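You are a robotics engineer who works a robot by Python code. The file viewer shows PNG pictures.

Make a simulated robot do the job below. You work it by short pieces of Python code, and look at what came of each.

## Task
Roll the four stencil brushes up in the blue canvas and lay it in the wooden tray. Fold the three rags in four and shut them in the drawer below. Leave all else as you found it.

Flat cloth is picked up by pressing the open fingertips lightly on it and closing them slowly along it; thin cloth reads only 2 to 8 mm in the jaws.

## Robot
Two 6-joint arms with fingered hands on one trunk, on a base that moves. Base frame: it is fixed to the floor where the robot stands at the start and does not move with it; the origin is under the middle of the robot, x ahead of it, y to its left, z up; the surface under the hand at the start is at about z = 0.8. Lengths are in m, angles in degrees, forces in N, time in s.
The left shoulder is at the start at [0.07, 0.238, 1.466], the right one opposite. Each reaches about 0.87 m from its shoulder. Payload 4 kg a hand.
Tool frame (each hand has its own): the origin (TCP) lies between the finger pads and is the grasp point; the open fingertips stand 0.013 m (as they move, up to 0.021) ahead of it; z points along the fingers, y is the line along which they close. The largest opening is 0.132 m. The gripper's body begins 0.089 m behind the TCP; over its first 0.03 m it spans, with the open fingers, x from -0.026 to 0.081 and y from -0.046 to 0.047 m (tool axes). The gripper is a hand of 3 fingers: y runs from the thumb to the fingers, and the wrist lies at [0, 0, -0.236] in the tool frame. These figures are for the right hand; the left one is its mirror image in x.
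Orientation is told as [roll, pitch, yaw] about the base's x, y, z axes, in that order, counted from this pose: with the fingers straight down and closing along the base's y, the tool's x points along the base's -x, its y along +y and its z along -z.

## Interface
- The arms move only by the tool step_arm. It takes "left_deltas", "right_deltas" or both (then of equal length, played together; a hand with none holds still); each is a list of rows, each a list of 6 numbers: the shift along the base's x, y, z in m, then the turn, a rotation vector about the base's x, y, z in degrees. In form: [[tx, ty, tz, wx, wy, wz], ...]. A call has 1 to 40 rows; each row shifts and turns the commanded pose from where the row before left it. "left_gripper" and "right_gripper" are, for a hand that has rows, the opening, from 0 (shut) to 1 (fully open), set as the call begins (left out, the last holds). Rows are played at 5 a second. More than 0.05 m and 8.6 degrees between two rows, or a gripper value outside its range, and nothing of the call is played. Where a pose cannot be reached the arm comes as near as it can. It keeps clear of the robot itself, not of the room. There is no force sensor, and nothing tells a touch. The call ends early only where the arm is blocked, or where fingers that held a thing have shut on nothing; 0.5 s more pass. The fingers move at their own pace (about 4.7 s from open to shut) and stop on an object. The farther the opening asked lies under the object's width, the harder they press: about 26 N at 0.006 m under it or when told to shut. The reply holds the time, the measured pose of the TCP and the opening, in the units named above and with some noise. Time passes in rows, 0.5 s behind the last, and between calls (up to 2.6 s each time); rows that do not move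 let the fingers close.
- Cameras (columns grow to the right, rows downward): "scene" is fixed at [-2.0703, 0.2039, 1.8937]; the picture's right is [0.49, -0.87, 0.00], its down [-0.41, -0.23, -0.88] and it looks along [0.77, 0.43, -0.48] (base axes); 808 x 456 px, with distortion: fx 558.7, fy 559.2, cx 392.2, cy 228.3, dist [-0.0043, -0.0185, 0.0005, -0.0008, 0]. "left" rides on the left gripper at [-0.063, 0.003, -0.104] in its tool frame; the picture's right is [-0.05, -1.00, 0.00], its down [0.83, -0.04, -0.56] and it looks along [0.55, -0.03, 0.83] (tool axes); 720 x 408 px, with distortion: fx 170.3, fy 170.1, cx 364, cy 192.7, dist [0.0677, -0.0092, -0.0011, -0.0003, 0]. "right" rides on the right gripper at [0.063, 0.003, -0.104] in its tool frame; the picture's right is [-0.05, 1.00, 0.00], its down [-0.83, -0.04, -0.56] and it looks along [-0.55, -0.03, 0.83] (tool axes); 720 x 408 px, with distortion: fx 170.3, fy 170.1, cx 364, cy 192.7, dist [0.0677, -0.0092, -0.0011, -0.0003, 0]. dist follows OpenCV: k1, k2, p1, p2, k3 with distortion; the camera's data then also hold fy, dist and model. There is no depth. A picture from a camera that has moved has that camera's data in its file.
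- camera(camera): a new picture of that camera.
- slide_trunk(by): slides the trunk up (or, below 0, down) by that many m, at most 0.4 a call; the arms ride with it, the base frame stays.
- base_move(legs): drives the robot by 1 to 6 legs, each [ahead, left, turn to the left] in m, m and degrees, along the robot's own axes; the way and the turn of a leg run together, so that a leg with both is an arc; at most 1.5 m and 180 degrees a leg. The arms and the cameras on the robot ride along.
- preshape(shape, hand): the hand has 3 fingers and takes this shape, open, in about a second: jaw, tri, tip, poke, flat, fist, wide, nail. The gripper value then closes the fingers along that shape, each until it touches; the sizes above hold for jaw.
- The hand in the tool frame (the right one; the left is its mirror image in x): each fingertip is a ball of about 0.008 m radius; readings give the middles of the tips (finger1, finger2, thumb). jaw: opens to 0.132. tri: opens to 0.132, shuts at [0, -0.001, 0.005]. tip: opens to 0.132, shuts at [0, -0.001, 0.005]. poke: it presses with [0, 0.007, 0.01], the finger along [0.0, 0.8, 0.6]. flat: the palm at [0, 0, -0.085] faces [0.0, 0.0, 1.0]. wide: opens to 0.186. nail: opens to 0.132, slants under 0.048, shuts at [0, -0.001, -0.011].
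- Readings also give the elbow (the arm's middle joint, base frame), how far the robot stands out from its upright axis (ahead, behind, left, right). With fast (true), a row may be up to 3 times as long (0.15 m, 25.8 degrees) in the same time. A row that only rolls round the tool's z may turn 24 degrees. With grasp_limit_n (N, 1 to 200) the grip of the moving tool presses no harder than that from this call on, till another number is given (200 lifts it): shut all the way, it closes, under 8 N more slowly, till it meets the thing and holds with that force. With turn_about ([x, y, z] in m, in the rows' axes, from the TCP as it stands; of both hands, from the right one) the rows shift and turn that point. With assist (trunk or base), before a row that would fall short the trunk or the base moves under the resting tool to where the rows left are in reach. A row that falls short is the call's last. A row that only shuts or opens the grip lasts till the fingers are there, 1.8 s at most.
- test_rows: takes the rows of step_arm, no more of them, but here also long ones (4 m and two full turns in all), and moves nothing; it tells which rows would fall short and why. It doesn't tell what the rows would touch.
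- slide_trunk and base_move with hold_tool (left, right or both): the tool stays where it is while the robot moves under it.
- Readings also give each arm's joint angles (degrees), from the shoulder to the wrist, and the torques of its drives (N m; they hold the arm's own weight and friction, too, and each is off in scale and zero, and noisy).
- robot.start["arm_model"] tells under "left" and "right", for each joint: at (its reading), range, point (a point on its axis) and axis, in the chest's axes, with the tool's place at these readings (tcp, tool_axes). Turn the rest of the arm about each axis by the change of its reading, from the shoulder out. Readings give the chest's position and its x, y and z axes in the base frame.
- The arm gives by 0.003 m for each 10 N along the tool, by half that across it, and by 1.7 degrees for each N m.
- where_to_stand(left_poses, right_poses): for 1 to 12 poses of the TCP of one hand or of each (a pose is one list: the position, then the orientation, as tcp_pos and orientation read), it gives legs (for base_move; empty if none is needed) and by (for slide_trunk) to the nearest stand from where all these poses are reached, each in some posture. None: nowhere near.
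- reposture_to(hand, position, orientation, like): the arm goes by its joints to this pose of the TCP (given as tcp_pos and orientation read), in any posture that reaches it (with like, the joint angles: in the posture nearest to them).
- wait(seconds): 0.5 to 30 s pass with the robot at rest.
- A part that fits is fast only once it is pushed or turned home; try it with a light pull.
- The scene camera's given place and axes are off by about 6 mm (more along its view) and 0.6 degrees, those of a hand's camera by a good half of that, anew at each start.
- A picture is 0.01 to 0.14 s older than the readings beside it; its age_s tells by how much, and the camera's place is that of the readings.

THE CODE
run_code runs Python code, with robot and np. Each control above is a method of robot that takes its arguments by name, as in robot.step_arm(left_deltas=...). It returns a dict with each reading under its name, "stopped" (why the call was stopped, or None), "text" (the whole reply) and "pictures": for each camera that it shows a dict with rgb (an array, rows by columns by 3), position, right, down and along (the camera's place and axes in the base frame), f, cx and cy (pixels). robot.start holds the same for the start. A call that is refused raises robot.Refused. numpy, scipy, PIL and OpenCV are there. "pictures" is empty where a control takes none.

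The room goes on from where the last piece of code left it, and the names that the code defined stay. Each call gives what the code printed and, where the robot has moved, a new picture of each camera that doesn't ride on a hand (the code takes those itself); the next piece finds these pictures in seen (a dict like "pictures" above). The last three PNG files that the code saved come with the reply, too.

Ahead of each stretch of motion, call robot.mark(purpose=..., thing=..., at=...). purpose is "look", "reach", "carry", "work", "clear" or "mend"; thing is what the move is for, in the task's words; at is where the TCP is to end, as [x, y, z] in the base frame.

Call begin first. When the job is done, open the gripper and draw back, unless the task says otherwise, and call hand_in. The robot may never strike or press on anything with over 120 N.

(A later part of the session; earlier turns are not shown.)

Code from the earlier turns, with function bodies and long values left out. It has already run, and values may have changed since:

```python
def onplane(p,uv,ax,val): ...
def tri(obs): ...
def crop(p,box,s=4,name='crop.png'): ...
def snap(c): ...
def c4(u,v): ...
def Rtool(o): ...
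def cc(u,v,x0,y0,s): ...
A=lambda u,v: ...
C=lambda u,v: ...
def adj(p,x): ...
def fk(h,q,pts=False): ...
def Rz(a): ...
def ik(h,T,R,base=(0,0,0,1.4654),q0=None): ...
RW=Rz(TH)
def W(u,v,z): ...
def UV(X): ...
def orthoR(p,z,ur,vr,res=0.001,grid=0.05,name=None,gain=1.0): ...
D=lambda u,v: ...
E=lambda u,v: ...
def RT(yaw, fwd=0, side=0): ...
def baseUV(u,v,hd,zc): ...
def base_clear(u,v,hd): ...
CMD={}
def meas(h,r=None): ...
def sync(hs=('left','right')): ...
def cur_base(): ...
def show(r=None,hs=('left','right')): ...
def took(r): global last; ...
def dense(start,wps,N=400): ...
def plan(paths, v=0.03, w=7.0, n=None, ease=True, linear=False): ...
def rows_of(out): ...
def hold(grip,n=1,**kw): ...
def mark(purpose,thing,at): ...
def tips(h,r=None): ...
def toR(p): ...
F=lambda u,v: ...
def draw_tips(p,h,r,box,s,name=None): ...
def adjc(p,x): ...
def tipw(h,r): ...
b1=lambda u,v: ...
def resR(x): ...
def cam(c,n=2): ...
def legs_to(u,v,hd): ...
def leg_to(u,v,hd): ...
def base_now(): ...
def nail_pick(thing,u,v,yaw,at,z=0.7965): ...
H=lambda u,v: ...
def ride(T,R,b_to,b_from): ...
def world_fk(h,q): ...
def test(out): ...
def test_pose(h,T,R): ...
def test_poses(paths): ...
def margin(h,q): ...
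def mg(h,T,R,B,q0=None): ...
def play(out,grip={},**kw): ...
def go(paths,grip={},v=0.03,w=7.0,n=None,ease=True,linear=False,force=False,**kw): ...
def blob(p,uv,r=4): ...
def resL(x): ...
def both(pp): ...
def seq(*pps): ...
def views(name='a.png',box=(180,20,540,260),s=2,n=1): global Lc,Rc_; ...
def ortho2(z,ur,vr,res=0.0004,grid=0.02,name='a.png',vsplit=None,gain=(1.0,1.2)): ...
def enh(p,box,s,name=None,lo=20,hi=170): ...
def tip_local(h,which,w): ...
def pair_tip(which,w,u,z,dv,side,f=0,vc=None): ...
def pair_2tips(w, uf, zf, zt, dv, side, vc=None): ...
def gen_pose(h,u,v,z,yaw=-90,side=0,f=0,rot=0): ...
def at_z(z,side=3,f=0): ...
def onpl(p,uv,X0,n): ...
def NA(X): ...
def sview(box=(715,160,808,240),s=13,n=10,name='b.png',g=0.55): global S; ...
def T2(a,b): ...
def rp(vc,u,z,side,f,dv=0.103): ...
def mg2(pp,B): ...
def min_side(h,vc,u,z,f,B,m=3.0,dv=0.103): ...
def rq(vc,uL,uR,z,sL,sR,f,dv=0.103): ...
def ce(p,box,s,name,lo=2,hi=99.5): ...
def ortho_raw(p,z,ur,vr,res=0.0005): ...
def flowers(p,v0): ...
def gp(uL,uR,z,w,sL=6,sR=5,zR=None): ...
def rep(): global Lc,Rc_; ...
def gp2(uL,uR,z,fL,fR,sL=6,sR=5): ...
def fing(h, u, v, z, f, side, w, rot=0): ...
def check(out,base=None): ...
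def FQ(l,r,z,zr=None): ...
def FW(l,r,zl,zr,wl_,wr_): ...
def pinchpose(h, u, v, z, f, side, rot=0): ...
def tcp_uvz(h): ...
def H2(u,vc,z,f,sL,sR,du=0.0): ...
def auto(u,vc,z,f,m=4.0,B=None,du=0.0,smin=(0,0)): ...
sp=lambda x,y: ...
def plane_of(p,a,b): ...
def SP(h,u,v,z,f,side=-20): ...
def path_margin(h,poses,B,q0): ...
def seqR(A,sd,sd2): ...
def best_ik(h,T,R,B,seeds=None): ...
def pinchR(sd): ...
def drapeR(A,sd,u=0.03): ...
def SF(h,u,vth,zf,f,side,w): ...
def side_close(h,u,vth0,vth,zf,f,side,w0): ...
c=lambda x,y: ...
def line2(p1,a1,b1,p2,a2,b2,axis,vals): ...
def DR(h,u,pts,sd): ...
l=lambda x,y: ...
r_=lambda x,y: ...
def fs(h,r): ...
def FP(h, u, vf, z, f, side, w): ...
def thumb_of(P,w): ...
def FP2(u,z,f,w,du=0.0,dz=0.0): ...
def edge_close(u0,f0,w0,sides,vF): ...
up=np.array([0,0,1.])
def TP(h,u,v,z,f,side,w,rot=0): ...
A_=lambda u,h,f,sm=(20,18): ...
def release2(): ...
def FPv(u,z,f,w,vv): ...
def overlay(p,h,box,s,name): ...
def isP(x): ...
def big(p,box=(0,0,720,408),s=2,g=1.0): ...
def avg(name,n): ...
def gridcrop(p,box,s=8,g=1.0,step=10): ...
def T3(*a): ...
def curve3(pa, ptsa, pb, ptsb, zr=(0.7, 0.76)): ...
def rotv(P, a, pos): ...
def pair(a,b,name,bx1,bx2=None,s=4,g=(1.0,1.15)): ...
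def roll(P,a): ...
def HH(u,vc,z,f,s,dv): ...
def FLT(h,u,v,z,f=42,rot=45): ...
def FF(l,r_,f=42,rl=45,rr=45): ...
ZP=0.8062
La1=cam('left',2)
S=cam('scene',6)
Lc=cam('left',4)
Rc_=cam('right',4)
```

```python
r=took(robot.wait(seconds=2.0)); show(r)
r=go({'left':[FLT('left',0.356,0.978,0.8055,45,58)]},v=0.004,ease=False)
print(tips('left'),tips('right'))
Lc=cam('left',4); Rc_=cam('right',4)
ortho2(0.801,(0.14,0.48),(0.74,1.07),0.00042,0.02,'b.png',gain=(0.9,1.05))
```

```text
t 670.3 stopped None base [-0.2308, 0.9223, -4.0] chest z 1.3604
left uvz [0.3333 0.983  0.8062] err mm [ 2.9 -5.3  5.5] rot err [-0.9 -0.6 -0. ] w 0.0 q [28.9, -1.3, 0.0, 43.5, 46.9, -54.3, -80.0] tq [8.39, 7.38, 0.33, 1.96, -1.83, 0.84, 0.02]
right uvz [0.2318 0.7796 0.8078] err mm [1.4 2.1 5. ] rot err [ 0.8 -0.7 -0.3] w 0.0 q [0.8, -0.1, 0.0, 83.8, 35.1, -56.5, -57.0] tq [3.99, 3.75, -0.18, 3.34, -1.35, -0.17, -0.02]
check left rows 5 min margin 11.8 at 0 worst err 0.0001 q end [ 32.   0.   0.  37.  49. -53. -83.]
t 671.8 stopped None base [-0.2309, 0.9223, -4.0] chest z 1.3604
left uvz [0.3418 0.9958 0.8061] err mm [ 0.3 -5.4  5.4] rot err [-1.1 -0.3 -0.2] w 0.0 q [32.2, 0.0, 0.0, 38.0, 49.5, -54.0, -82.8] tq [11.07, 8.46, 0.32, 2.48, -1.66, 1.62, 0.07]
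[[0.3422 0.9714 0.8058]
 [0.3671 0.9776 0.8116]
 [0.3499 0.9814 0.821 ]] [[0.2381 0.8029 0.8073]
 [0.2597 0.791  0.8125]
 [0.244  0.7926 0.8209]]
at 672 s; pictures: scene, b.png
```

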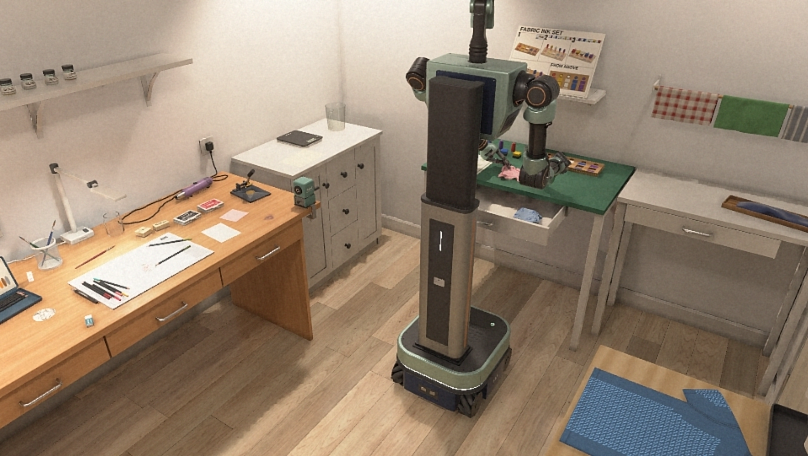

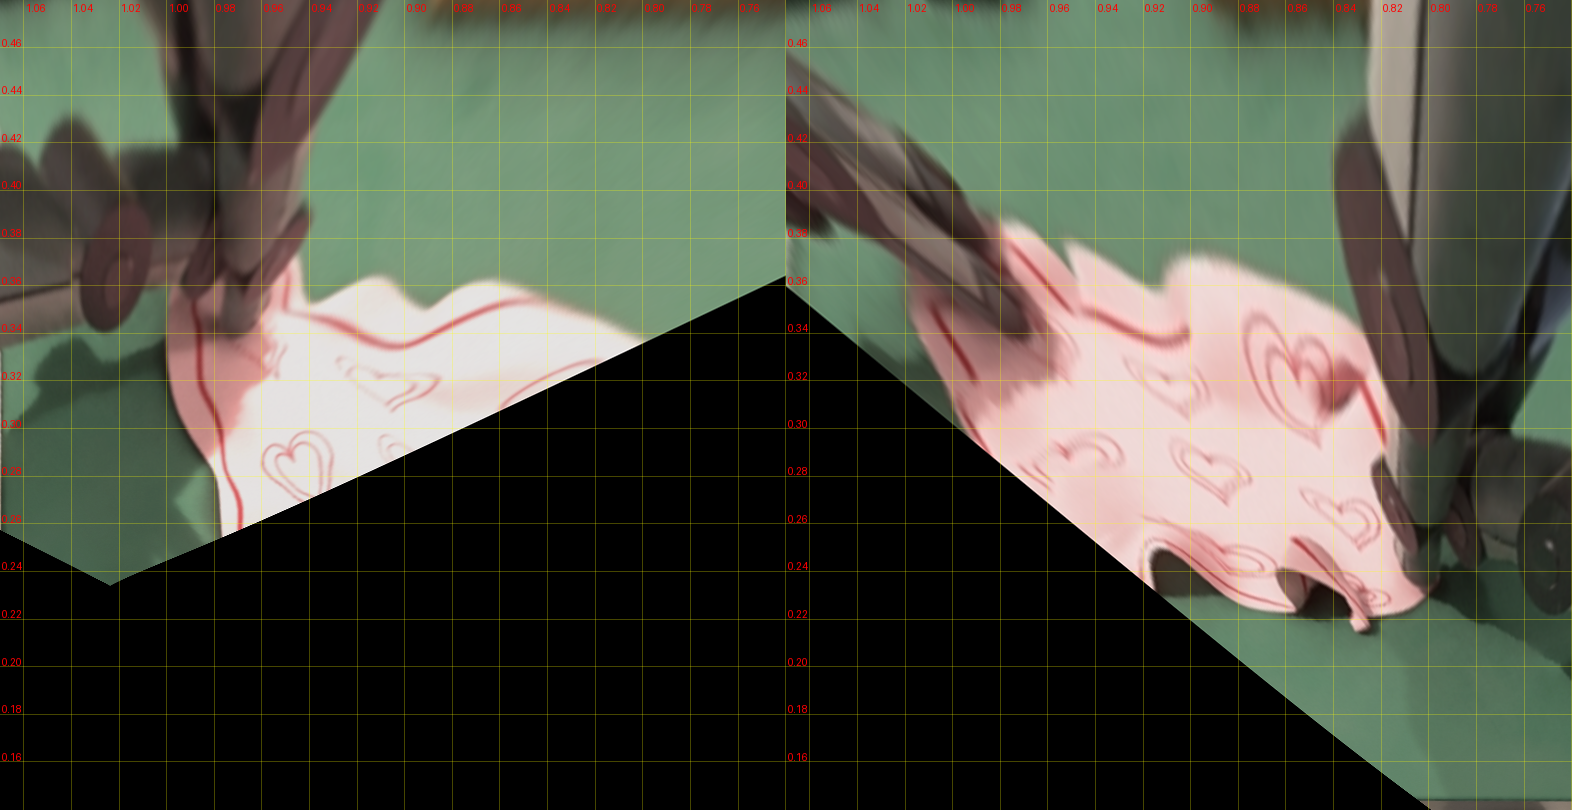

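```python
r=go({'left':[FLT('left',0.392,1.003,0.8062,44,52)]},v=0.006,ease=False)
print(tips('left'),tips('right'))
Lc=cam('left',2); Rc_=cam('right',2)
ortho2(0.801,(0.14,0.48),(0.74,1.07),0.00042,0.02,'a.png',gain=(0.9,1.05))
r=go(seq(FF((0.39,1.0,0.83),(0.25,0.80,0.83),f=42,rl=52),FF((0.31,1.01,0.93),(0.31,0.80,0.93),f=26,rl=55,rr=55)),v=0.02)
Lc=cam('left',4); Rc_=cam('right',4)
ortho2(0.803,(0.14,0.48),(0.74,1.07),0.00042,0.02,'b.png',gain=(0.9,1.05))
```

```text
check left rows 7 min margin 14.2 at 0 worst err 0.0001 q end [ 42.   1.   0.  20.  52. -46. -85.]
t 673.8 stopped None base [-0.2309, 0.9223, -4.0] chest z 1.3603
left uvz [0.373  1.0183 0.8065] err mm [-2.1 -6.3  4.6] rot err [-1.2 -0.2 -0.5] w 0.0 q [40.8, 1.1, 0.0, 23.4, 52.5, -47.2, -84.2] tq [14.34, 9.57, 0.33, 3.24, -1.28, 2.83, 0.09]
[[0.3759 0.9941 0.8059]
 [0.4001 1.0027 0.8114]
 [0.3827 1.0046 0.8211]] [[0.2382 0.8023 0.8075]
 [0.2597 0.7904 0.8128]
 [0.244  0.792  0.8212]]
check left rows 10 min margin 6.9 at 9 worst err 0.0001 q end [ 23.  -4.   0.  84.  17. -92. -51.]
check right rows 10 min margin 8.2 at 7 worst err 0.0000 q end [ 23.  -4.   0.  85.  17. -92. -51.]
t 676.4 stopped None base [-0.2309, 0.9223, -4.0] chest z 1.3603
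left uvz [0.2962 1.0325 0.934 ] err mm [ 2.  -0.  -0.4] rot err [-0.1  0.2  0.1] w 0.126 q [23.3, -3.6, 0.0, 84.8, 17.6, -92.1, -50.9] tq [13.63, -1.25, 0.33, 5.43, 0.43, 0.09, 0.1]
right uvz [0.2943 0.778  0.9338] err mm [ 0.1  0.5 -0.6] rot err [ 0.  -0.1 -0.1] w 0.126 q [22.6, -4.1, 0.0, 85.7, 17.0, -92.1, -50.7] tq [13.4, -1.19, -0.11, 7.03, 0.32, 0.33, 0.05]
at 676 s; pictures: scene, a.png, b.png
```

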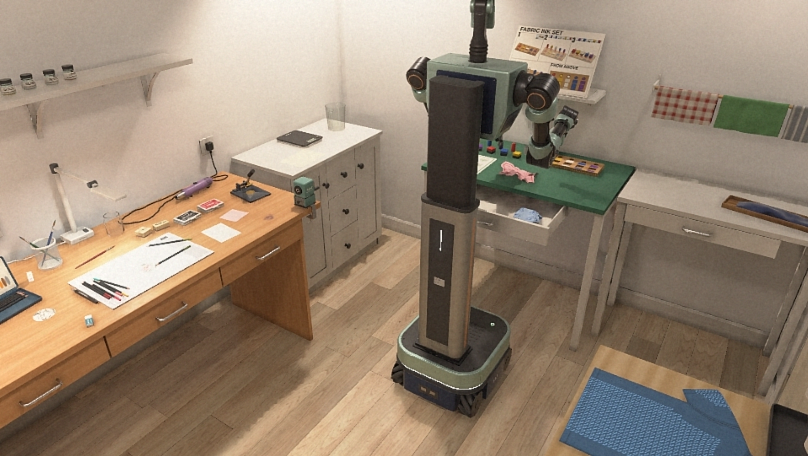

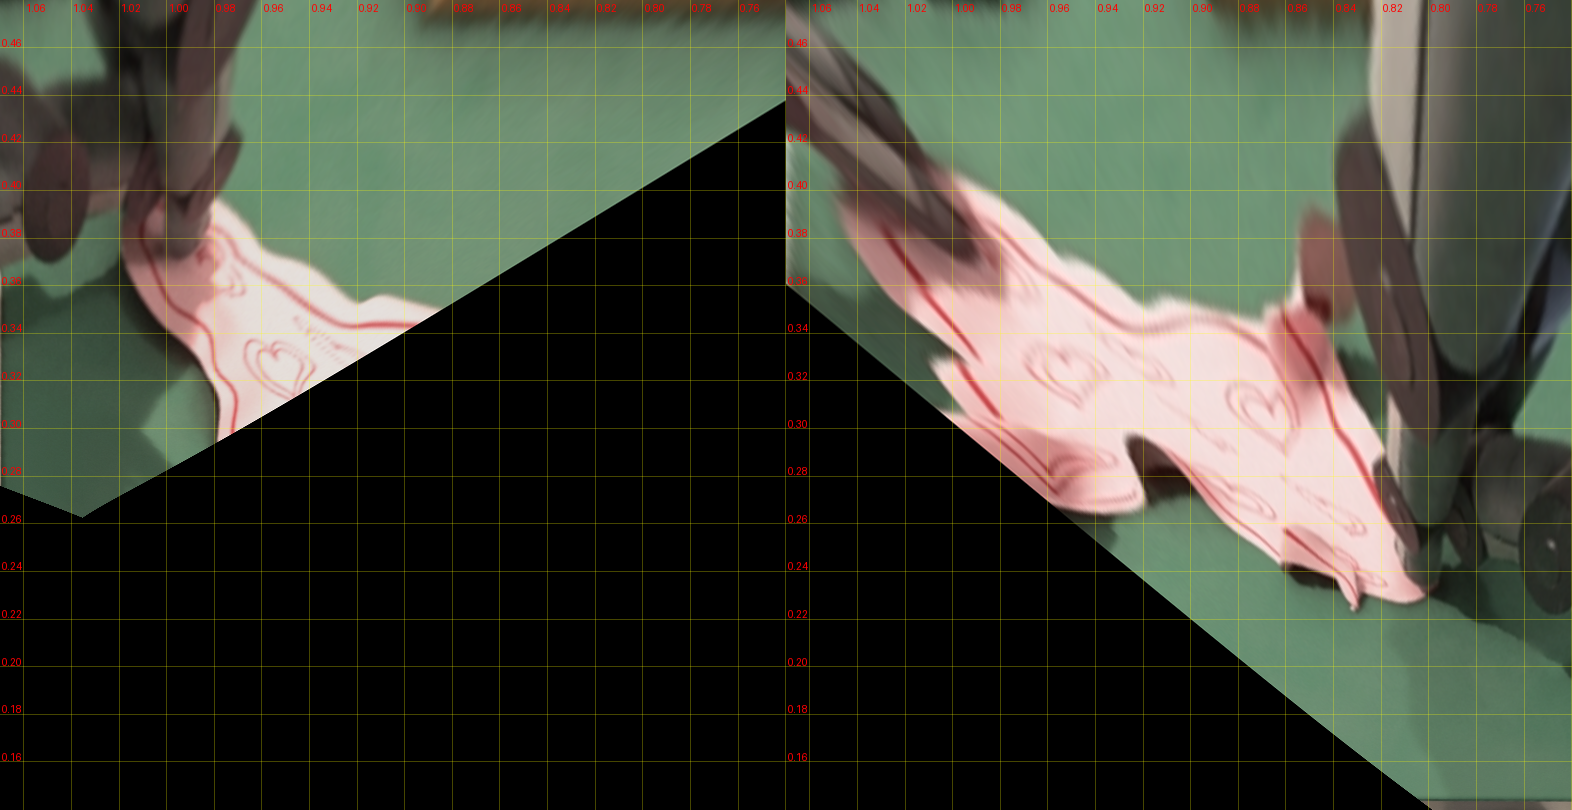

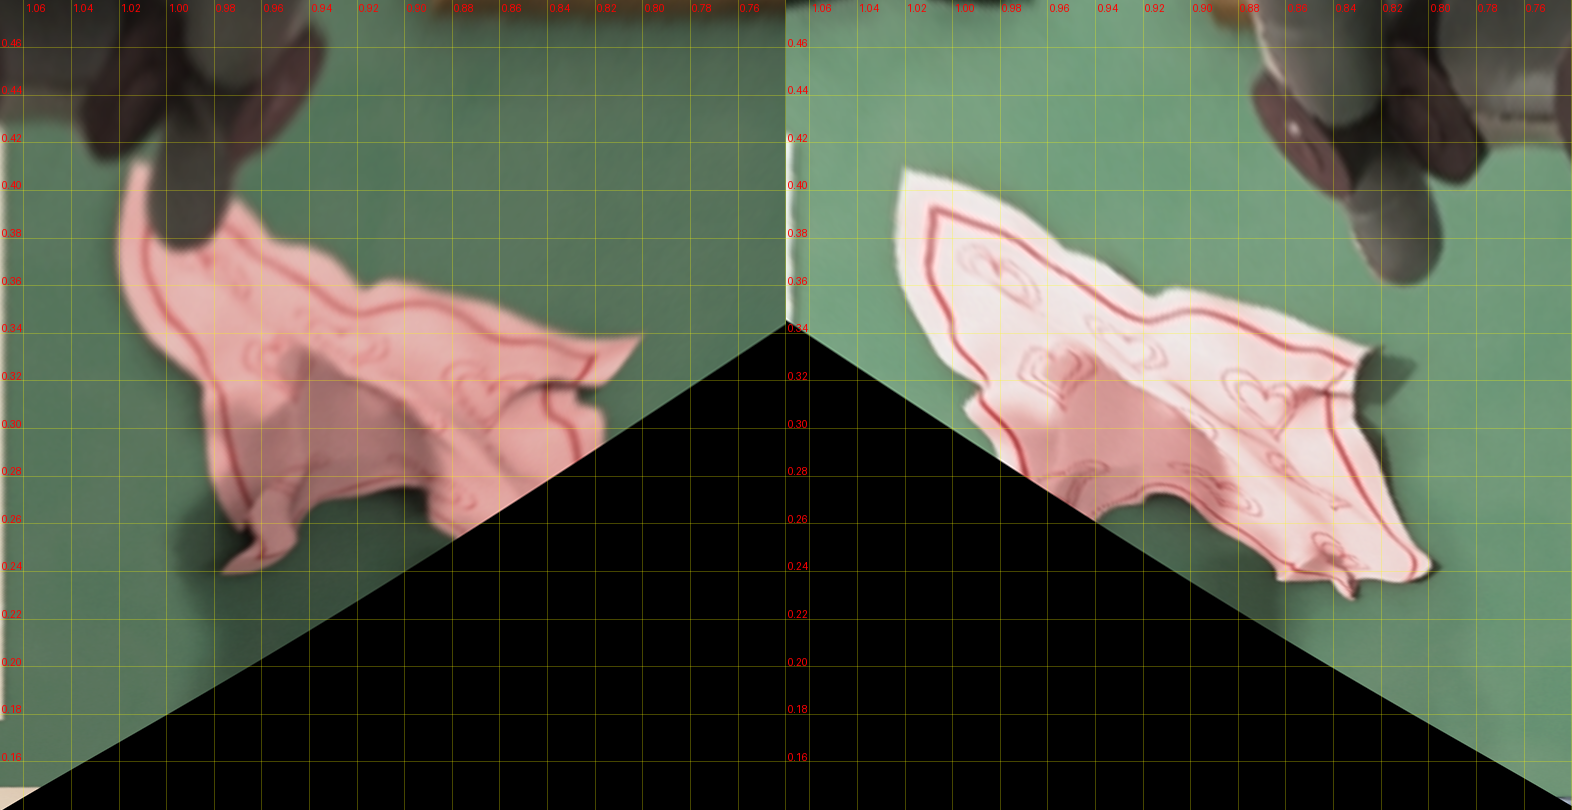

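```python
CAL=[]
def rec(r):
    for h in ('left','right'):
        if r[h+'_shape']=='wide': CAL.append((h,r[h+'_grip_width'],np.array(r[h+'_fingertips'])))
r=took(robot.preshape(shape='wide',hand='left')); rec(r)
r=took(robot.preshape(shape='wide',hand='right')); rec(r)
print(r['text'][:900])
for zc in (1.36,1.30,1.26):
    B=baseUV(-0.30,0.902,0,zc)
    print(zc,[ (h,u,v,s,round(margin(h,q),1),round(e,4),q[3].round()) for h,u,v,s in [('left',0.326,0.975,28),('left',0.30,1.0,24),('right',0.285,0.843,30),('right',0.30,0.805,24)] for q,e in [ik(h,*gen_pose(h,u,v,0.81,side=s,f=2),B,[30,-3,0,50,25,-85,0])]])
```

```text
t: 678.3
left_tcp_pos: [0.3728, 1.0072, 0.9338]
left_orientation: [26.0, -0.2, -149.2]
left_grip_width: 0.1778
left_shape: wide
left_fingertips: [[-0.0123, 0.1017, -0.0126], [0.0117, 0.1016, -0.0116], [-0.0003, -0.1032, -0.0158]]
left_joint angles: [23.3, -3.6, 0.0, 84.7, 17.6, -92.1, -50.9]
left_joint torques: [13.18, -0.87, 0.36, 5.69, 0.4, 0.16, 0.1]
left_elbow: [0.009, 1.123, 1.079]
right_tcp_pos: [0.352, 0.7533, 0.9342]
right_orientation: [26.2, -0.1, -39.4]
right_grip_width: 0.156
right_shape: wide
right_fingertips: [[0.0119, 0.0962, -0.0095], [-0.0119, 0.0993, -0.0089], [0.0001, -0.0951, -0.0076]]
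right_joint angles: [22.6, -4.1, 0.0, 85.8, 17.1, -92.0, -50.7]
right_joint torques: [13.65, -0.77, -0.24, 6.82, 0.25, 0.18, 0.03]
right_elbow: [-0.026, 0.692, 1.077]
trunk travel left (down, up): [-0.806, 0.134]
robot x, y, heading: [-0.2308, 0.9223, -4.0]
stands out: [0.67, 0.26, 0.3, 
1.36 [('left', 0.326, 0.975, 28, np.float64(12.8), np.float64(0.0089), np.float64(19.0)), ('left', 0.3, 1.0, 24, np.float64(11.1), np.float64(0.0), np.float64(38.0)), ('right', 0.285, 0.843, 30, np.float64(11.2), np.float64(0.0), np.float64(41.0)), ('right', 0.3, 0.805, 24, np.float64(13.9), np.float64(0.0), np.float64(38.0))]
1.3 [('left', 0.326, 0.975, 28, np.float64(11.1), np.float64(0.0), np.float64(40.0)), ('left', 0.3, 1.0, 24, np.float64(9.5), np.float64(0.0), np.float64(55.0)), ('right', 0.285, 0.843, 30, np.float64(9.4), np.float64(0.0), np.float64(58.0)), ('right', 0.3, 0.805, 24, np.float64(12.2), np.float64(0.0), np.float64(55.0))]
1.26 [('left', 0.326, 0.975, 28, np.float64(10.4), np.float64(0.0), np.float64(50.0)), ('left', 0.3, 1.0, 24, np.float64(9.1), np.float64(0.0), np.float64(63.0)), ('right', 0.285, 0.843, 30, np.float64(8.8), np.float64(0.0), np.float64(66.0)), ('right', 0.3, 0.805, 24, np.float64(11.8), np.float64(0.0), np.float64(63.0))]
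at 678 s; pictures: scene
```

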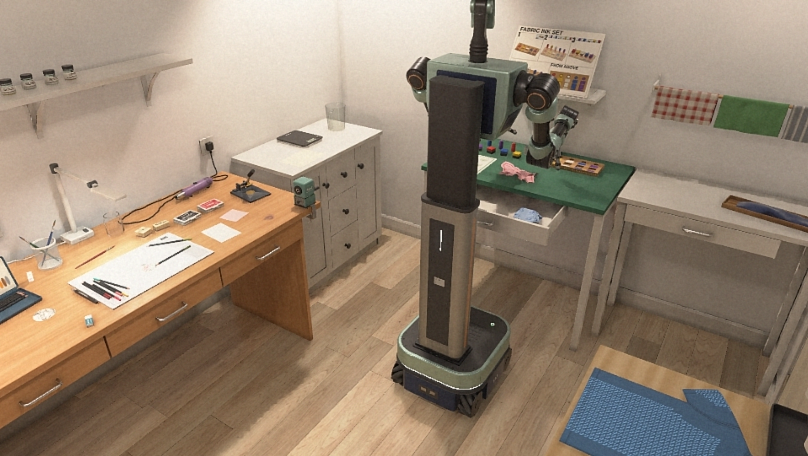

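```python
def wg(w): return w*0.132/0.186
r=go({'left':[gen_pose('left',0.326,0.985,0.94,side=27,f=2,rot=12)],'right':[gen_pose('right',0.287,0.835,0.94,side=29,f=2,rot=10)]},{'left':wg(0.15),'right':wg(0.125)},v=0.02); rec(r)
r=took(robot.slide_trunk(by=-0.06)); sync(); rec(r)
r=go({'left':[gen_pose('left',0.326,0.98,0.865,side=27,f=2,rot=12)],'right':[gen_pose('right',0.287,0.84,0.865,side=29,f=2,rot=10)]},{'left':wg(0.108),'right':wg(0.068)},n=9); rec(r)
for c in CAL: print(c[0],c[1],c[2].tolist())
Lc=cam('left',4); Rc_=cam('right',4)
ortho2(0.803,(0.14,0.48),(0.74,1.07),0.00042,0.02,'b.png',gain=(0.9,1.05))
print(tips('left'),tips('right'))
```

```text
check left rows 12 min margin 6.7 at 2 worst err 0.0001 q end [ 36.  -6.   0.  65.  20. -92.  17.]
check right rows 12 min margin 9.0 at 1 worst err 0.0001 q end [  36.   -6.    0.   64.   24. -100.   -2.]
t 682.8 stopped None base [-0.2308, 0.9223, -4.0] chest z 1.3603
left uvz [0.3276 0.9852 0.9401] err mm [1.6 0.2 0.1] rot err [ 0.1 -0.   0.1] w 0.1515 q [35.3, -6.4, 0.0, 66.3, 20.2, -92.0, 17.3] tq [15.34, -1.2, 0.33, 5.84, 0.53, 0.03, 0.1]
right uvz [0.2877 0.8352 0.9398] err mm [ 0.7  0.2 -0.2] rot err [-0.2 -0.1 -0.4] w 0.126 q [35.5, -6.7, 0.0, 65.2, 23.9, -100.8, -1.7] tq [16.07, -2.06, -0.13, 6.66, 0.47, 0.01, 0.0]
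check left rows 9 min margin 7.6 at 8 worst err 0.0000 q end [ 36.  -7.   0.  62.  20. -89.  16.]
check right rows 9 min margin 10.8 at 8 worst err 0.0001 q end [ 36.  -7.   0.  61.  24. -98.  -3.]
t 687.4 stopped None base [-0.2308, 0.9223, -4.0] chest z 1.3004
left uvz [0.3259 0.9804 0.8641] err mm [-0.1  0.4 -0.9] rot err [ 0.1 -0.   0.2] w 0.1075 q [34.8, -6.8, 0.0, 64.1, 19.8, -89.5, 16.5] tq [15.67, -2.02, 0.31, 5.77, 0.46, 0.08, 0.09]
right uvz [0.2875 0.8391 0.864 ] err mm [ 0.5 -0.9 -1. ] rot err [-0.2 -0.   0.2] w 0.0683 q [35.7, -6.9, 0.0, 62.0, 23.5, -98.3, -3.2] tq [16.03, -2.11, -0.2, 6.44, 0.45, 0.06, 0.0]
left 0.159 [[-0.0117, 0.1019, -0.0119], [0.0124, 0.0989, -0.0097], [-0.0001, -0.0948, -0.0083]]
left 0.1778 [[-0.0123, 0.1017, -0.0126], [0.0117, 0.1016, -0.0116], [-0.0003, -0.1032, -0.0158]]
right 0.156 [[0.0119, 0.0962, -0.0095], [-0.0119, 0.0993, -0.0089], [0.0001, -0.0951, -0.0076]]
left 0.1515 [[-0.0131, 0.0829, -0.0007], [0.0119, 0.0824, -0.0004], [-0.0002, -0.0841, -0.0012]]
right 0.126 [[0.012, 0.0705, 0.0063], [-0.0124, 0.0693, 0.006], [0.0006, -0.0724, 0.0037]]
left 0.1515 [[-0.0131, 0.0829, -0.0007], [0.0119, 0.0824, -0.0004], [-0.0002, -0.0841, -0.0012]]
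right 0.126 [[0.012, 0.0705, 0.0063], [-0.0124, 0.0693, 0.006], [0.0006, -0.0724, 0.0037]]
left 0.1075 [[-0.0117, 0.0623, 0.0047], [0.0119, 0.0616, 0.0051], [-0.0001, -0.0625, 0.0037]]
right 0.0683 [[0.0121, 0.0419, 0.0047], [-0.0124, 0.0423, 0.0049], [-0.0001, -0.0425, 0.0043]]
[[0.3894 0.9813 0.8674]
 [0.3847 1.0016 0.8564]
 [0.2654 0.9655 0.8586]] [[0.3264 0.8592 0.8672]
 [0.331  0.8383 0.8552]
 [0.2455 0.8336 0.8587]]
at 687 s; pictures: scene, b.png
```

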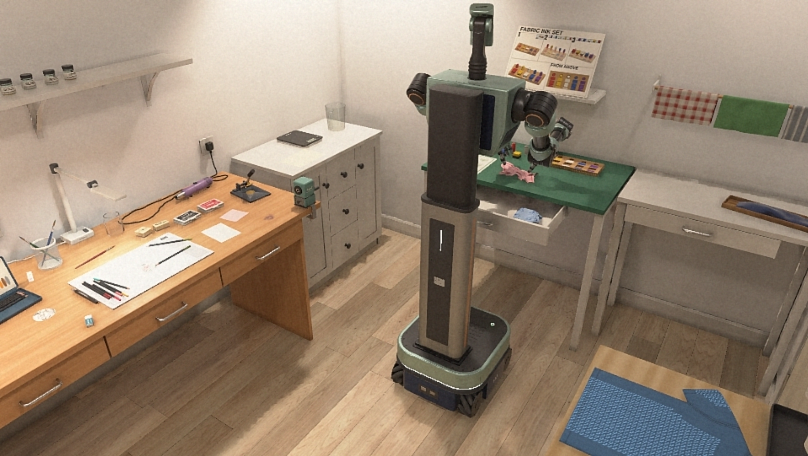

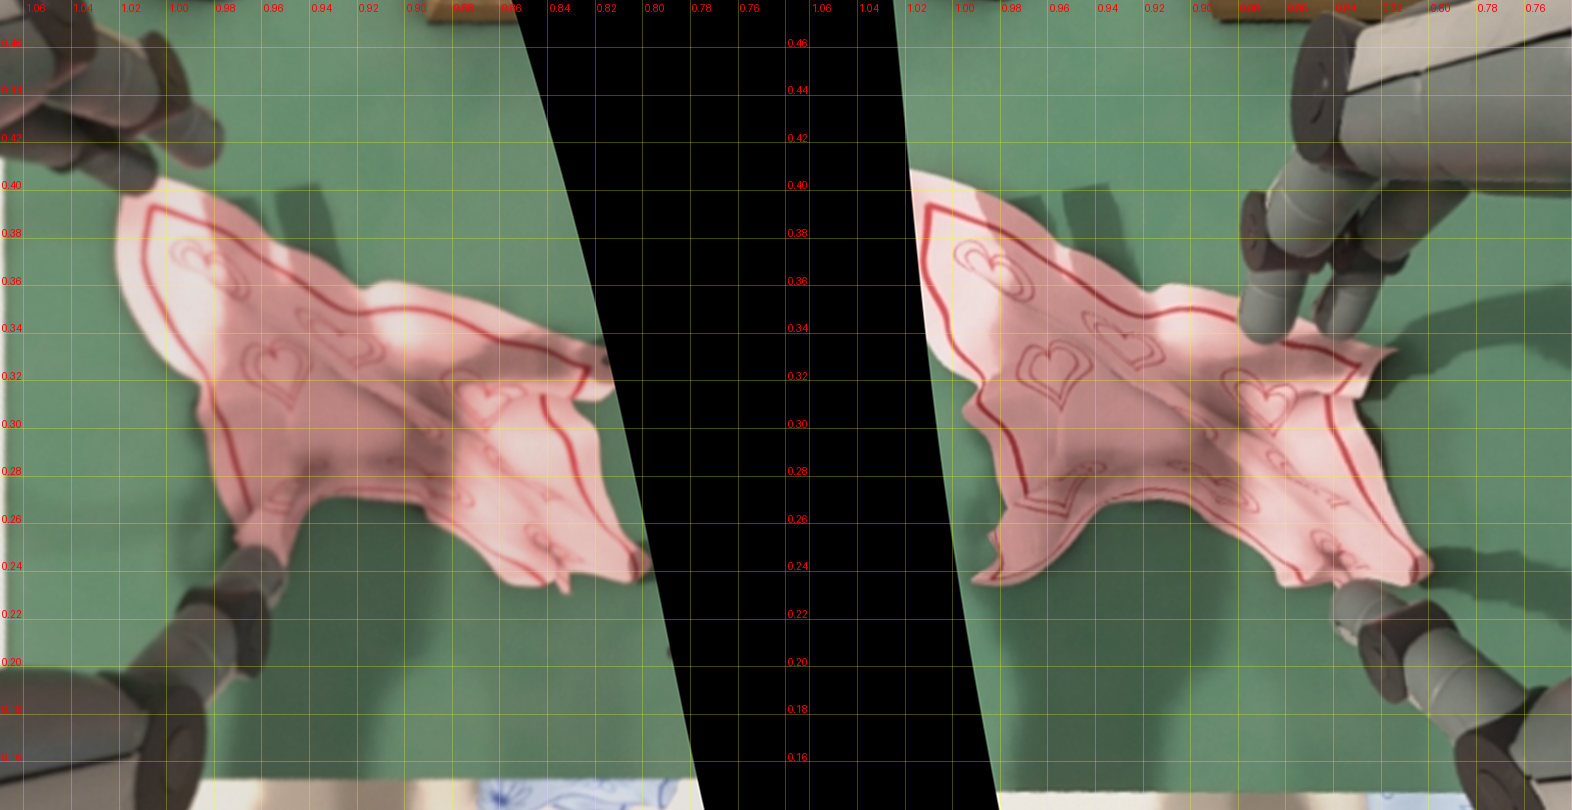

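```python
from scipy.optimize import least_squares
def wtips(h,w):
    zf=np.interp(w,[0.126,0.1515,0.17,0.186],[0.005,-0.0005,-0.0065,-0.012]); zt=np.interp(w,[0.126,0.1515,0.17,0.186],[0.004,-0.0012,-0.008,-0.0152])
    return np.array([0,-(w/2+0.009),zt]),np.array([-0.012 if h=='right' else 0.012,w/2+0.008,zf])
def WP(h,th,fi,z,s):
    th=np.r_[th,z]; fi=np.r_[fi,z]
    def res(x):
        t,f_=wtips(h,x[0]); R=RW.T@gen_pose(h,0,0,0,side=s,f=x[1],rot=x[2])[1]; return R@(f_-t)-(fi-th)
    x=least_squares(res,[0.1,0,0],x_scale=[0.01,1,1]).x; t,_=wtips(h,x[0]); R=gen_pose(h,0,0,0,side=s,f=x[1],rot=x[2])[1]
    return (W(*th)-R@t,R),x[0]
A0={'left':(np.array([0.258,0.963]),np.array([0.385,1.0])),'right':(np.array([0.246,0.835]),np.array([0.326,0.842]))}
A1={'left':(np.array([0.203,1.002]),np.array([0.402,1.010])),'right':(np.array([0.203,0.808]),np.array([0.400,0.802]))}
def spread_pose(t,z):
    P={};Wd={}
    for h in A0: P[h],Wd[h]=WP(h,A0[h][0]+(A1[h][0]-A0[h][0])*t,A0[h][1]+(A1[h][1]-A0[h][1])*t,z,28-4*t)
    return P,Wd
for t in (0,0.5,1): print(spread_pose(t,0.8062)[1])
P,Wd=spread_pose(0,0.8062)
r=go(both(P),{h:wg(Wd[h]) for h in Wd},v=0.012,grasp_limit_n=20); print(tips('left'),tips('right'))
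for t in (0.2,0.4):
    P,Wd=spread_pose(t,0.8062)
    r=go(both(P),{h:wg(Wd[h]) for h in Wd},n=4,ease=False); print(tips('left'),tips('right'))
Lc=cam('left',3); Rc_=cam('right',3)
ortho2(0.802,(0.14,0.48),(0.74,1.07),0.00042,0.02,'b.png',gain=(0.9,1.05))
```

```text
{'left': np.float64(0.11473078607521019), 'right': np.float64(0.062397732964473845)}
{'left': np.float64(0.1471057125715507), 'right': np.float64(0.12097644668834037)}
{'left': np.float64(0.18177984964875407), 'right': np.float64(0.17970940702814392)}
check left rows 7 min margin 7.6 at 1 worst err 0.0001 q end [ 34.  -6.   0.  55.  21. -80.  12.]
check right rows 7 min margin 10.4 at 6 worst err 0.0001 q end [ 34.  -7.   0.  54.  23. -89. -10.]
t 689.3 stopped None base [-0.2309, 0.9223, -4.0] chest z 1.3007
left uvz [0.3219 0.9788 0.8158] err mm [-0.4  0.4  2.8] rot err [0.1 0.4 0.3] w 0.1142 q [34.0, -6.2, 0.0, 56.1, 21.3, -80.9, 12.8] tq [11.66, -0.98, 0.34, 3.94, -0.31, 0.13, 0.0]
right uvz [0.2856 0.8411 0.8174] err mm [ 0.4 -0.5  4.4] rot err [ 0.2  0.4 -0.1] w 0.0624 q [35.0, -6.8, 0.0, 54.5, 23.0, -89.8, -9.3] tq [10.91, 0.65, -0.22, 3.18, -0.86, 0.72, -0.21]
[[0.3883 0.98   0.819 ]
 [0.3842 1.0001 0.8077]
 [0.258  0.9628 0.8095]] [[0.321  0.8617 0.8207]
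 [0.3256 0.8421 0.8085]
 [0.247  0.8354 0.8109]]
check left rows 4 min margin 8.1 at 0 worst err 0.0000 q end [ 35.  -6.   0.  53.  22. -82.   9.]
check right rows 4 min margin 10.4 at 0 worst err 0.0001 q end [ 34.  -6.   0.  55.  22. -88.  -5.]
t 690.7 stopped None base [-0.2309, 0.9223, -4.0] chest z 1.3004
left uvz [0.3195 0.9823 0.8142] err mm [ 1.1 -0.7  1.5] rot err [-0.3  0.2  0.5] w 0.1268 q [34.8, -5.8, 0.0, 55.0, 21.8, -82.3, 9.6] tq [11.75, 0.08, 0.34, 3.78, -0.16, -0.42, -0.06]
right uvz [0.2907 0.8349 0.8167] err mm [ 2.  -0.1  3.7] rot err [ 0.4  0.5 -0.2] w 0.0879 q [34.7, -6.4, 0.0, 55.5, 22.5, -89.3, -5.0] tq [10.61, 0.32, -0.23, 3.0, -0.65, -0.58, -0.22]
[[0.3917 0.9813 0.8188]
 [0.3907 1.0021 0.8074]
 [0.246  0.9687 0.809 ]] [[0.3397 0.8553 0.8208]
 [0.3432 0.8338 0.8094]
 [0.2351 0.8293 0.8107]]
check left rows 4 min margin 8.7 at 0 worst err 0.0000 q end [ 36.  -6.   0.  52.  21. -83.   6.]
check right rows 4 min margin 10.7 at 0 worst err 0.0001 q end [ 34.  -6.   0.  56.  21. -88.  -3.]
t 692.1 stopped None base [-0.2309, 0.9223, -4.0] chest z 1.3005
left uvz [0.3141 0.9852 0.8126] err mm [-0.6 -1.4  2.4] rot err [-0.1  0.5  0.5] w 0.1378 q [35.7, -5.6, 0.0, 53.4, 21.4, -83.6, 7.1] tq [13.56, 1.85, 0.32, 3.89, -0.61, 0.21, -0.25]
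right uvz [0.2912 0.8294 0.8153] err mm [-0.8  0.9  2.4] rot err [0.1 0.2 0.4] w 0.1114 q [34.4, -6.3, 0.0, 56.0, 21.4, -89.0, -3.0] tq [13.63, 0.61, -0.21, 4.42, -0.62, 0.71, -0.08]
[[0.3934 0.9814 0.8175]
 [0.3922 1.0033 0.8074]
 [0.2365 0.9765 0.8088]] [[0.3495 0.8493 0.8182]
 [0.355  0.827  0.8085]
 [0.2211 0.8234 0.8097]]
at 692 s; pictures: scene, b.png
```

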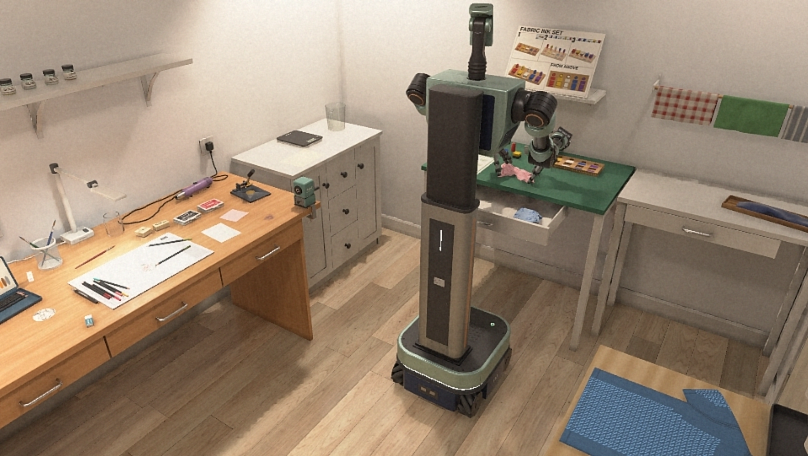

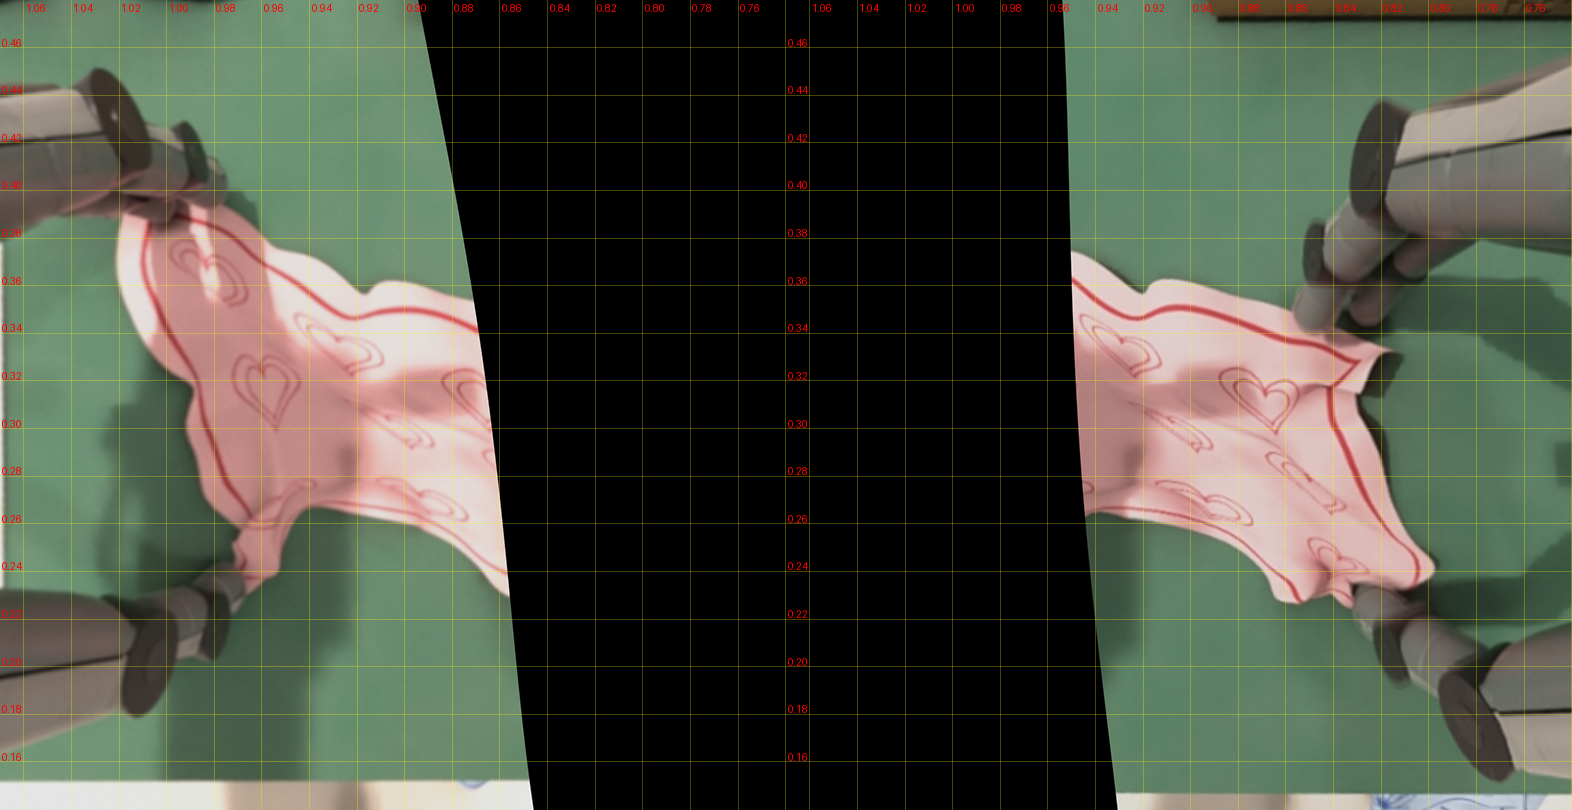

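```python
r=go(seq(FF((0.355,1.0,0.89),(0.29,0.82,0.885),f=25,rl=35,rr=35)),v=0.025)
r=took(robot.preshape(shape='flat',hand='left')); r=took(robot.preshape(shape='flat',hand='right'))
Lc=cam('left',3); Rc_=cam('right',3)
ortho2(0.802,(0.14,0.48),(0.74,1.07),0.00042,0.02,'b.png',gain=(0.9,1.05))
B=cur_base()
for (h,u,v) in [('left',0.345,0.925),('left',0.405,0.91),('right',0.275,0.893),('right',0.2,0.9)]:
    for f,rot in [(47,64),(52,70)]:
        q,e=ik(h,*FLT(h,u,v,ZP,f,rot),B,[20,-3,0,60,40,-45,-70]); print(h,u,v,f,rot,round(margin(h,q),1),round(e,4),q.round())
```

```text
check left rows 9 min margin 2.0 at 8 worst err 0.0001 q end [ 27. -10.   0.  81.   4. -88. -32.]
check right rows 9 min margin -3.3 at 8 worst err 0.0000 q end [ 15. -15.   0.  97.  -1. -92. -34.]
Traceback (most recent call last):
  File "code279", line 1, in <module>
    r=go(seq(FF((0.355,1.0,0.89),(0.29,0.82,0.885),f=25,rl=35,rr=35)),v=0.025)
  File "code41", line 22, in go
    out=plan(paths,v,w,n,ease,linear); check(out)
                                       ~~~~~^^^^^
  File "code110", line 10, in check
    if mmin<99: raise RuntimeError('margin too small')
                ^^^^^^^^^^^^^^^^^^^^^^^^^^^^^^^^^^^^^^
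RuntimeError: margin too small
at 692 s; pictures: none, as the robot has not moved
```

```python
B=cur_base()
for (h,u,v) in [('left',0.345,0.925),('left',0.405,0.91),('right',0.275,0.893),('right',0.2,0.9)]:
    for f,rot in [(47,64),(52,70)]:
        q,e=ik(h,*FLT(h,u,v,ZP,f,rot),B,[20,-3,0,60,40,-45,-70]); print(h,u,v,f,rot,round(margin(h,q),1),round(e,4),q.round())
up1={h:(CMD[h][0]+0.045*up,CMD[h][1]) for h in CMD}
r=go(seq(up1,FF((0.345,0.985,0.915),(0.28,0.835,0.915),f=36,rl=55,rr=55)),{'left':wg(0.09),'right':wg(0.07)},v=0.025)
r=took(robot.preshape(shape='flat',hand='left')); r=took(robot.preshape(shape='flat',hand='right'))
Lc=cam('left',3); Rc_=cam('right',3)
ortho2(0.802,(0.14,0.48),(0.74,1.07),0.00042,0.02,'b.png',gain=(0.9,1.05))
```

```text
left 0.345 0.925 47 64 8.3 0.0 [ 28.  -4.   0.  54.  42. -64. -76.]
left 0.345 0.925 52 70 12.3 0.0 [ 34.  -2.   0.  41.  53. -65. -89.]
left 0.405 0.91 47 64 13.0 0.0067 [ 50.  -5.   0.  17.  49. -51. -87.]
left 0.405 0.91 52 70 14.2 0.0249 [ 46.  -3.   0.  22.  53. -57. -93.]
right 0.275 0.893 47 64 5.5 0.0 [ 13.  -6.   0.  76.  38. -69. -71.]
right 0.275 0.893 52 70 8.5 0.0 [ 16.  -3.   0.  69.  48. -70. -81.]
right 0.2 0.9 47 64 2.6 0.0 [ -1.  -9.   0.  92.  35. -72. -71.]
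right 0.2 0.9 52 70 6.6 0.0 [  2.  -5.   0.  86.  45. -73. -78.]
check left rows 14 min margin 6.4 at 7 worst err 0.0001 q end [ 27.  -3.   0.  83.  26. -87. -51.]
check right rows 14 min margin 4.2 at 10 worst err 0.0001 q end [ 15.  -6.   0. 100.  23. -92. -49.]
SHORT ['stopped in row 5 (right hand): the held thing left the tool; the commanded pose is now the measured one']
t 696.4 stopped stopped in row 5 (right hand): the held thing left the tool; the commanded pose is now the measured one base [-0.2308, 0.9223, -4.0] chest z 1.3004
left uvz [0.3138 0.9871 0.8693] err mm [0. 0. 0.] rot err [0. 0. 0.] w 0.0882 q [33.0, -6.5, 0.0, 68.2, 19.6, -92.6, 2.0] tq [15.72, -1.98, 0.33, 5.45, 0.48, 0.16, 0.09]
right uvz [0.2903 0.8268 0.8713] err mm [0. 0. 0.] rot err [0. 0. 0.] w 0.0689 q [31.3, -7.3, 0.0, 71.3, 19.6, -97.5, -6.0] tq [16.12, -1.91, -0.22, 6.38, 0.51, 0.18, 0.03]
at 698 s; pictures: scene, b.png
```

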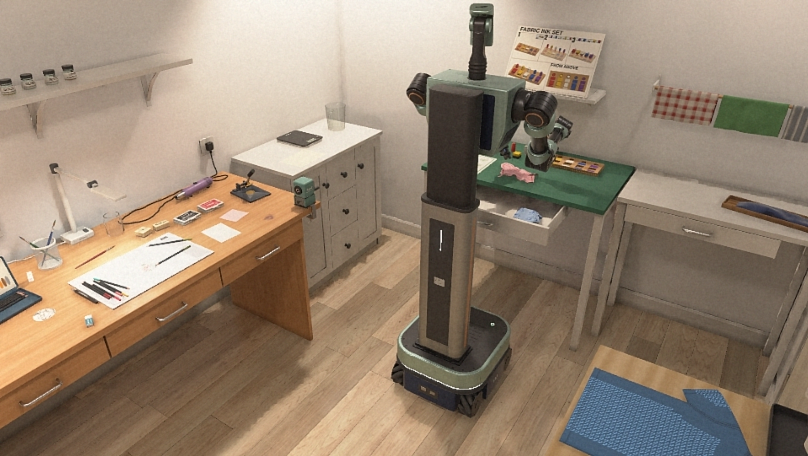

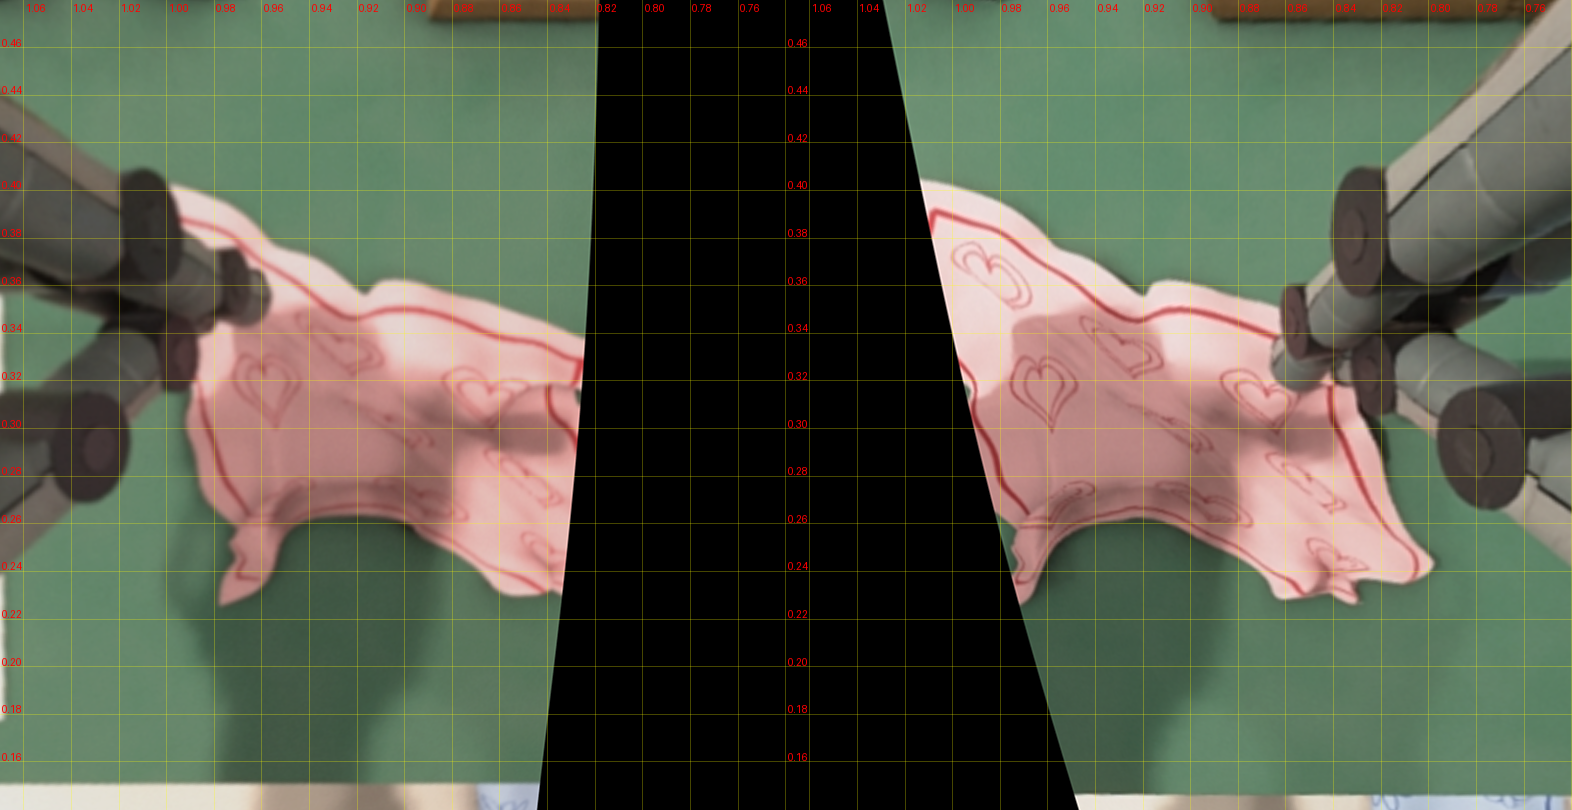

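```python
def F2(l,r_,fl=47,rl=62,fr=47,rr=60): return {'left':FLT('left',*l,fl,rl),'right':FLT('right',*r_,fr,rr)}
ZP=0.8064
r=go(seq(F2((0.29,0.945,0.85),(0.325,0.865,0.85)),F2((0.285,0.926,0.825),(0.333,0.884,0.825)),F2((0.284,0.925,ZP),(0.334,0.885,ZP))),v=0.016)
print(tips('left'),tips('right'))
r=go(seq(F2((0.245,0.94,ZP),(0.365,0.875,ZP))),v=0.006,ease=False)
print(tips('left'),tips('right'))
Lc=cam('left',3); Rc_=cam('right',3)
ortho2(0.802,(0.14,0.48),(0.74,1.07),0.00042,0.02,'b.png',gain=(0.9,1.05)); pair(Lc,Rc_,'a.png',(180,0,540,260),s=2.2)
```

```text
check left rows 15 min margin 4.0 at 12 worst err 0.0001 q end [ 14.  -5.   0.  75.  38. -68. -70.]
check right rows 15 min margin 7.1 at 12 worst err 0.0001 q end [ 22.  -5.   0.  63.  39. -63. -70.]
t 701.7 stopped None base [-0.2309, 0.9223, -4.0] chest z 1.3006
left uvz [0.2711 0.9498 0.8039] err mm [-0.1  0.7  3.3] rot err [-0.1 -0.5  0.3] w 0.0 q [13.1, -5.3, 0.0, 76.5, 38.1, -68.3, -69.6] tq [8.05, -1.41, 0.3, 3.11, 0.06, -0.07, 0.1]
right uvz [0.3201 0.8614 0.8028] err mm [-0.3  0.   2.2] rot err [ 0.3 -0.3  0.2] w 0.0 q [22.4, -5.2, 0.0, 63.2, 39.1, -63.6, -70.2] tq [12.09, -1.59, -0.14, 4.61, 0.17, -0.03, -0.01]
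[[0.2732 0.9217 0.8098]
 [0.294  0.9318 0.8092]
 [0.2782 0.9387 0.8174]] [[0.3227 0.8898 0.8075]
 [0.3423 0.8774 0.8075]
 [0.3264 0.8738 0.8157]]
check left rows 7 min margin 4.3 at 0 worst err 0.0001 q end [  6.  -4.   0.  85.  39. -71. -69.]
check right rows 7 min margin 8.1 at 0 worst err 0.0001 q end [ 30.  -4.   0.  52.  42. -61. -73.]
t 703.9 stopped None base [-0.2309, 0.9223, -4.0] chest z 1.3005
left uvz [0.2337 0.9633 0.8046] err mm [ 1.5 -0.7  4. ] rot err [-0.3 -0.7  0.2] w 0.0 q [6.0, -3.8, 0.0, 85.5, 39.7, -70.2, -69.2] tq [4.35, 0.81, 0.38, 2.36, -0.37, -1.2, 0.1]
right uvz [0.3495 0.8532 0.8058] err mm [-1.9  1.8  5.2] rot err [ 0.9 -0.3  0.6] w 0.0 q [29.7, -3.6, 0.0, 52.3, 42.8, -61.5, -73.5] tq [12.47, 3.32, -0.21, 3.53, -1.4, 1.37, 0.05]
[[0.2367 0.9326 0.8114]
 [0.2556 0.9468 0.8084]
 [0.2407 0.9487 0.8207]] [[0.3497 0.8784 0.8078]
 [0.3705 0.8666 0.8078]
 [0.3566 0.8671 0.8203]]
at 704 s; pictures: scene, b.png, a.png
```

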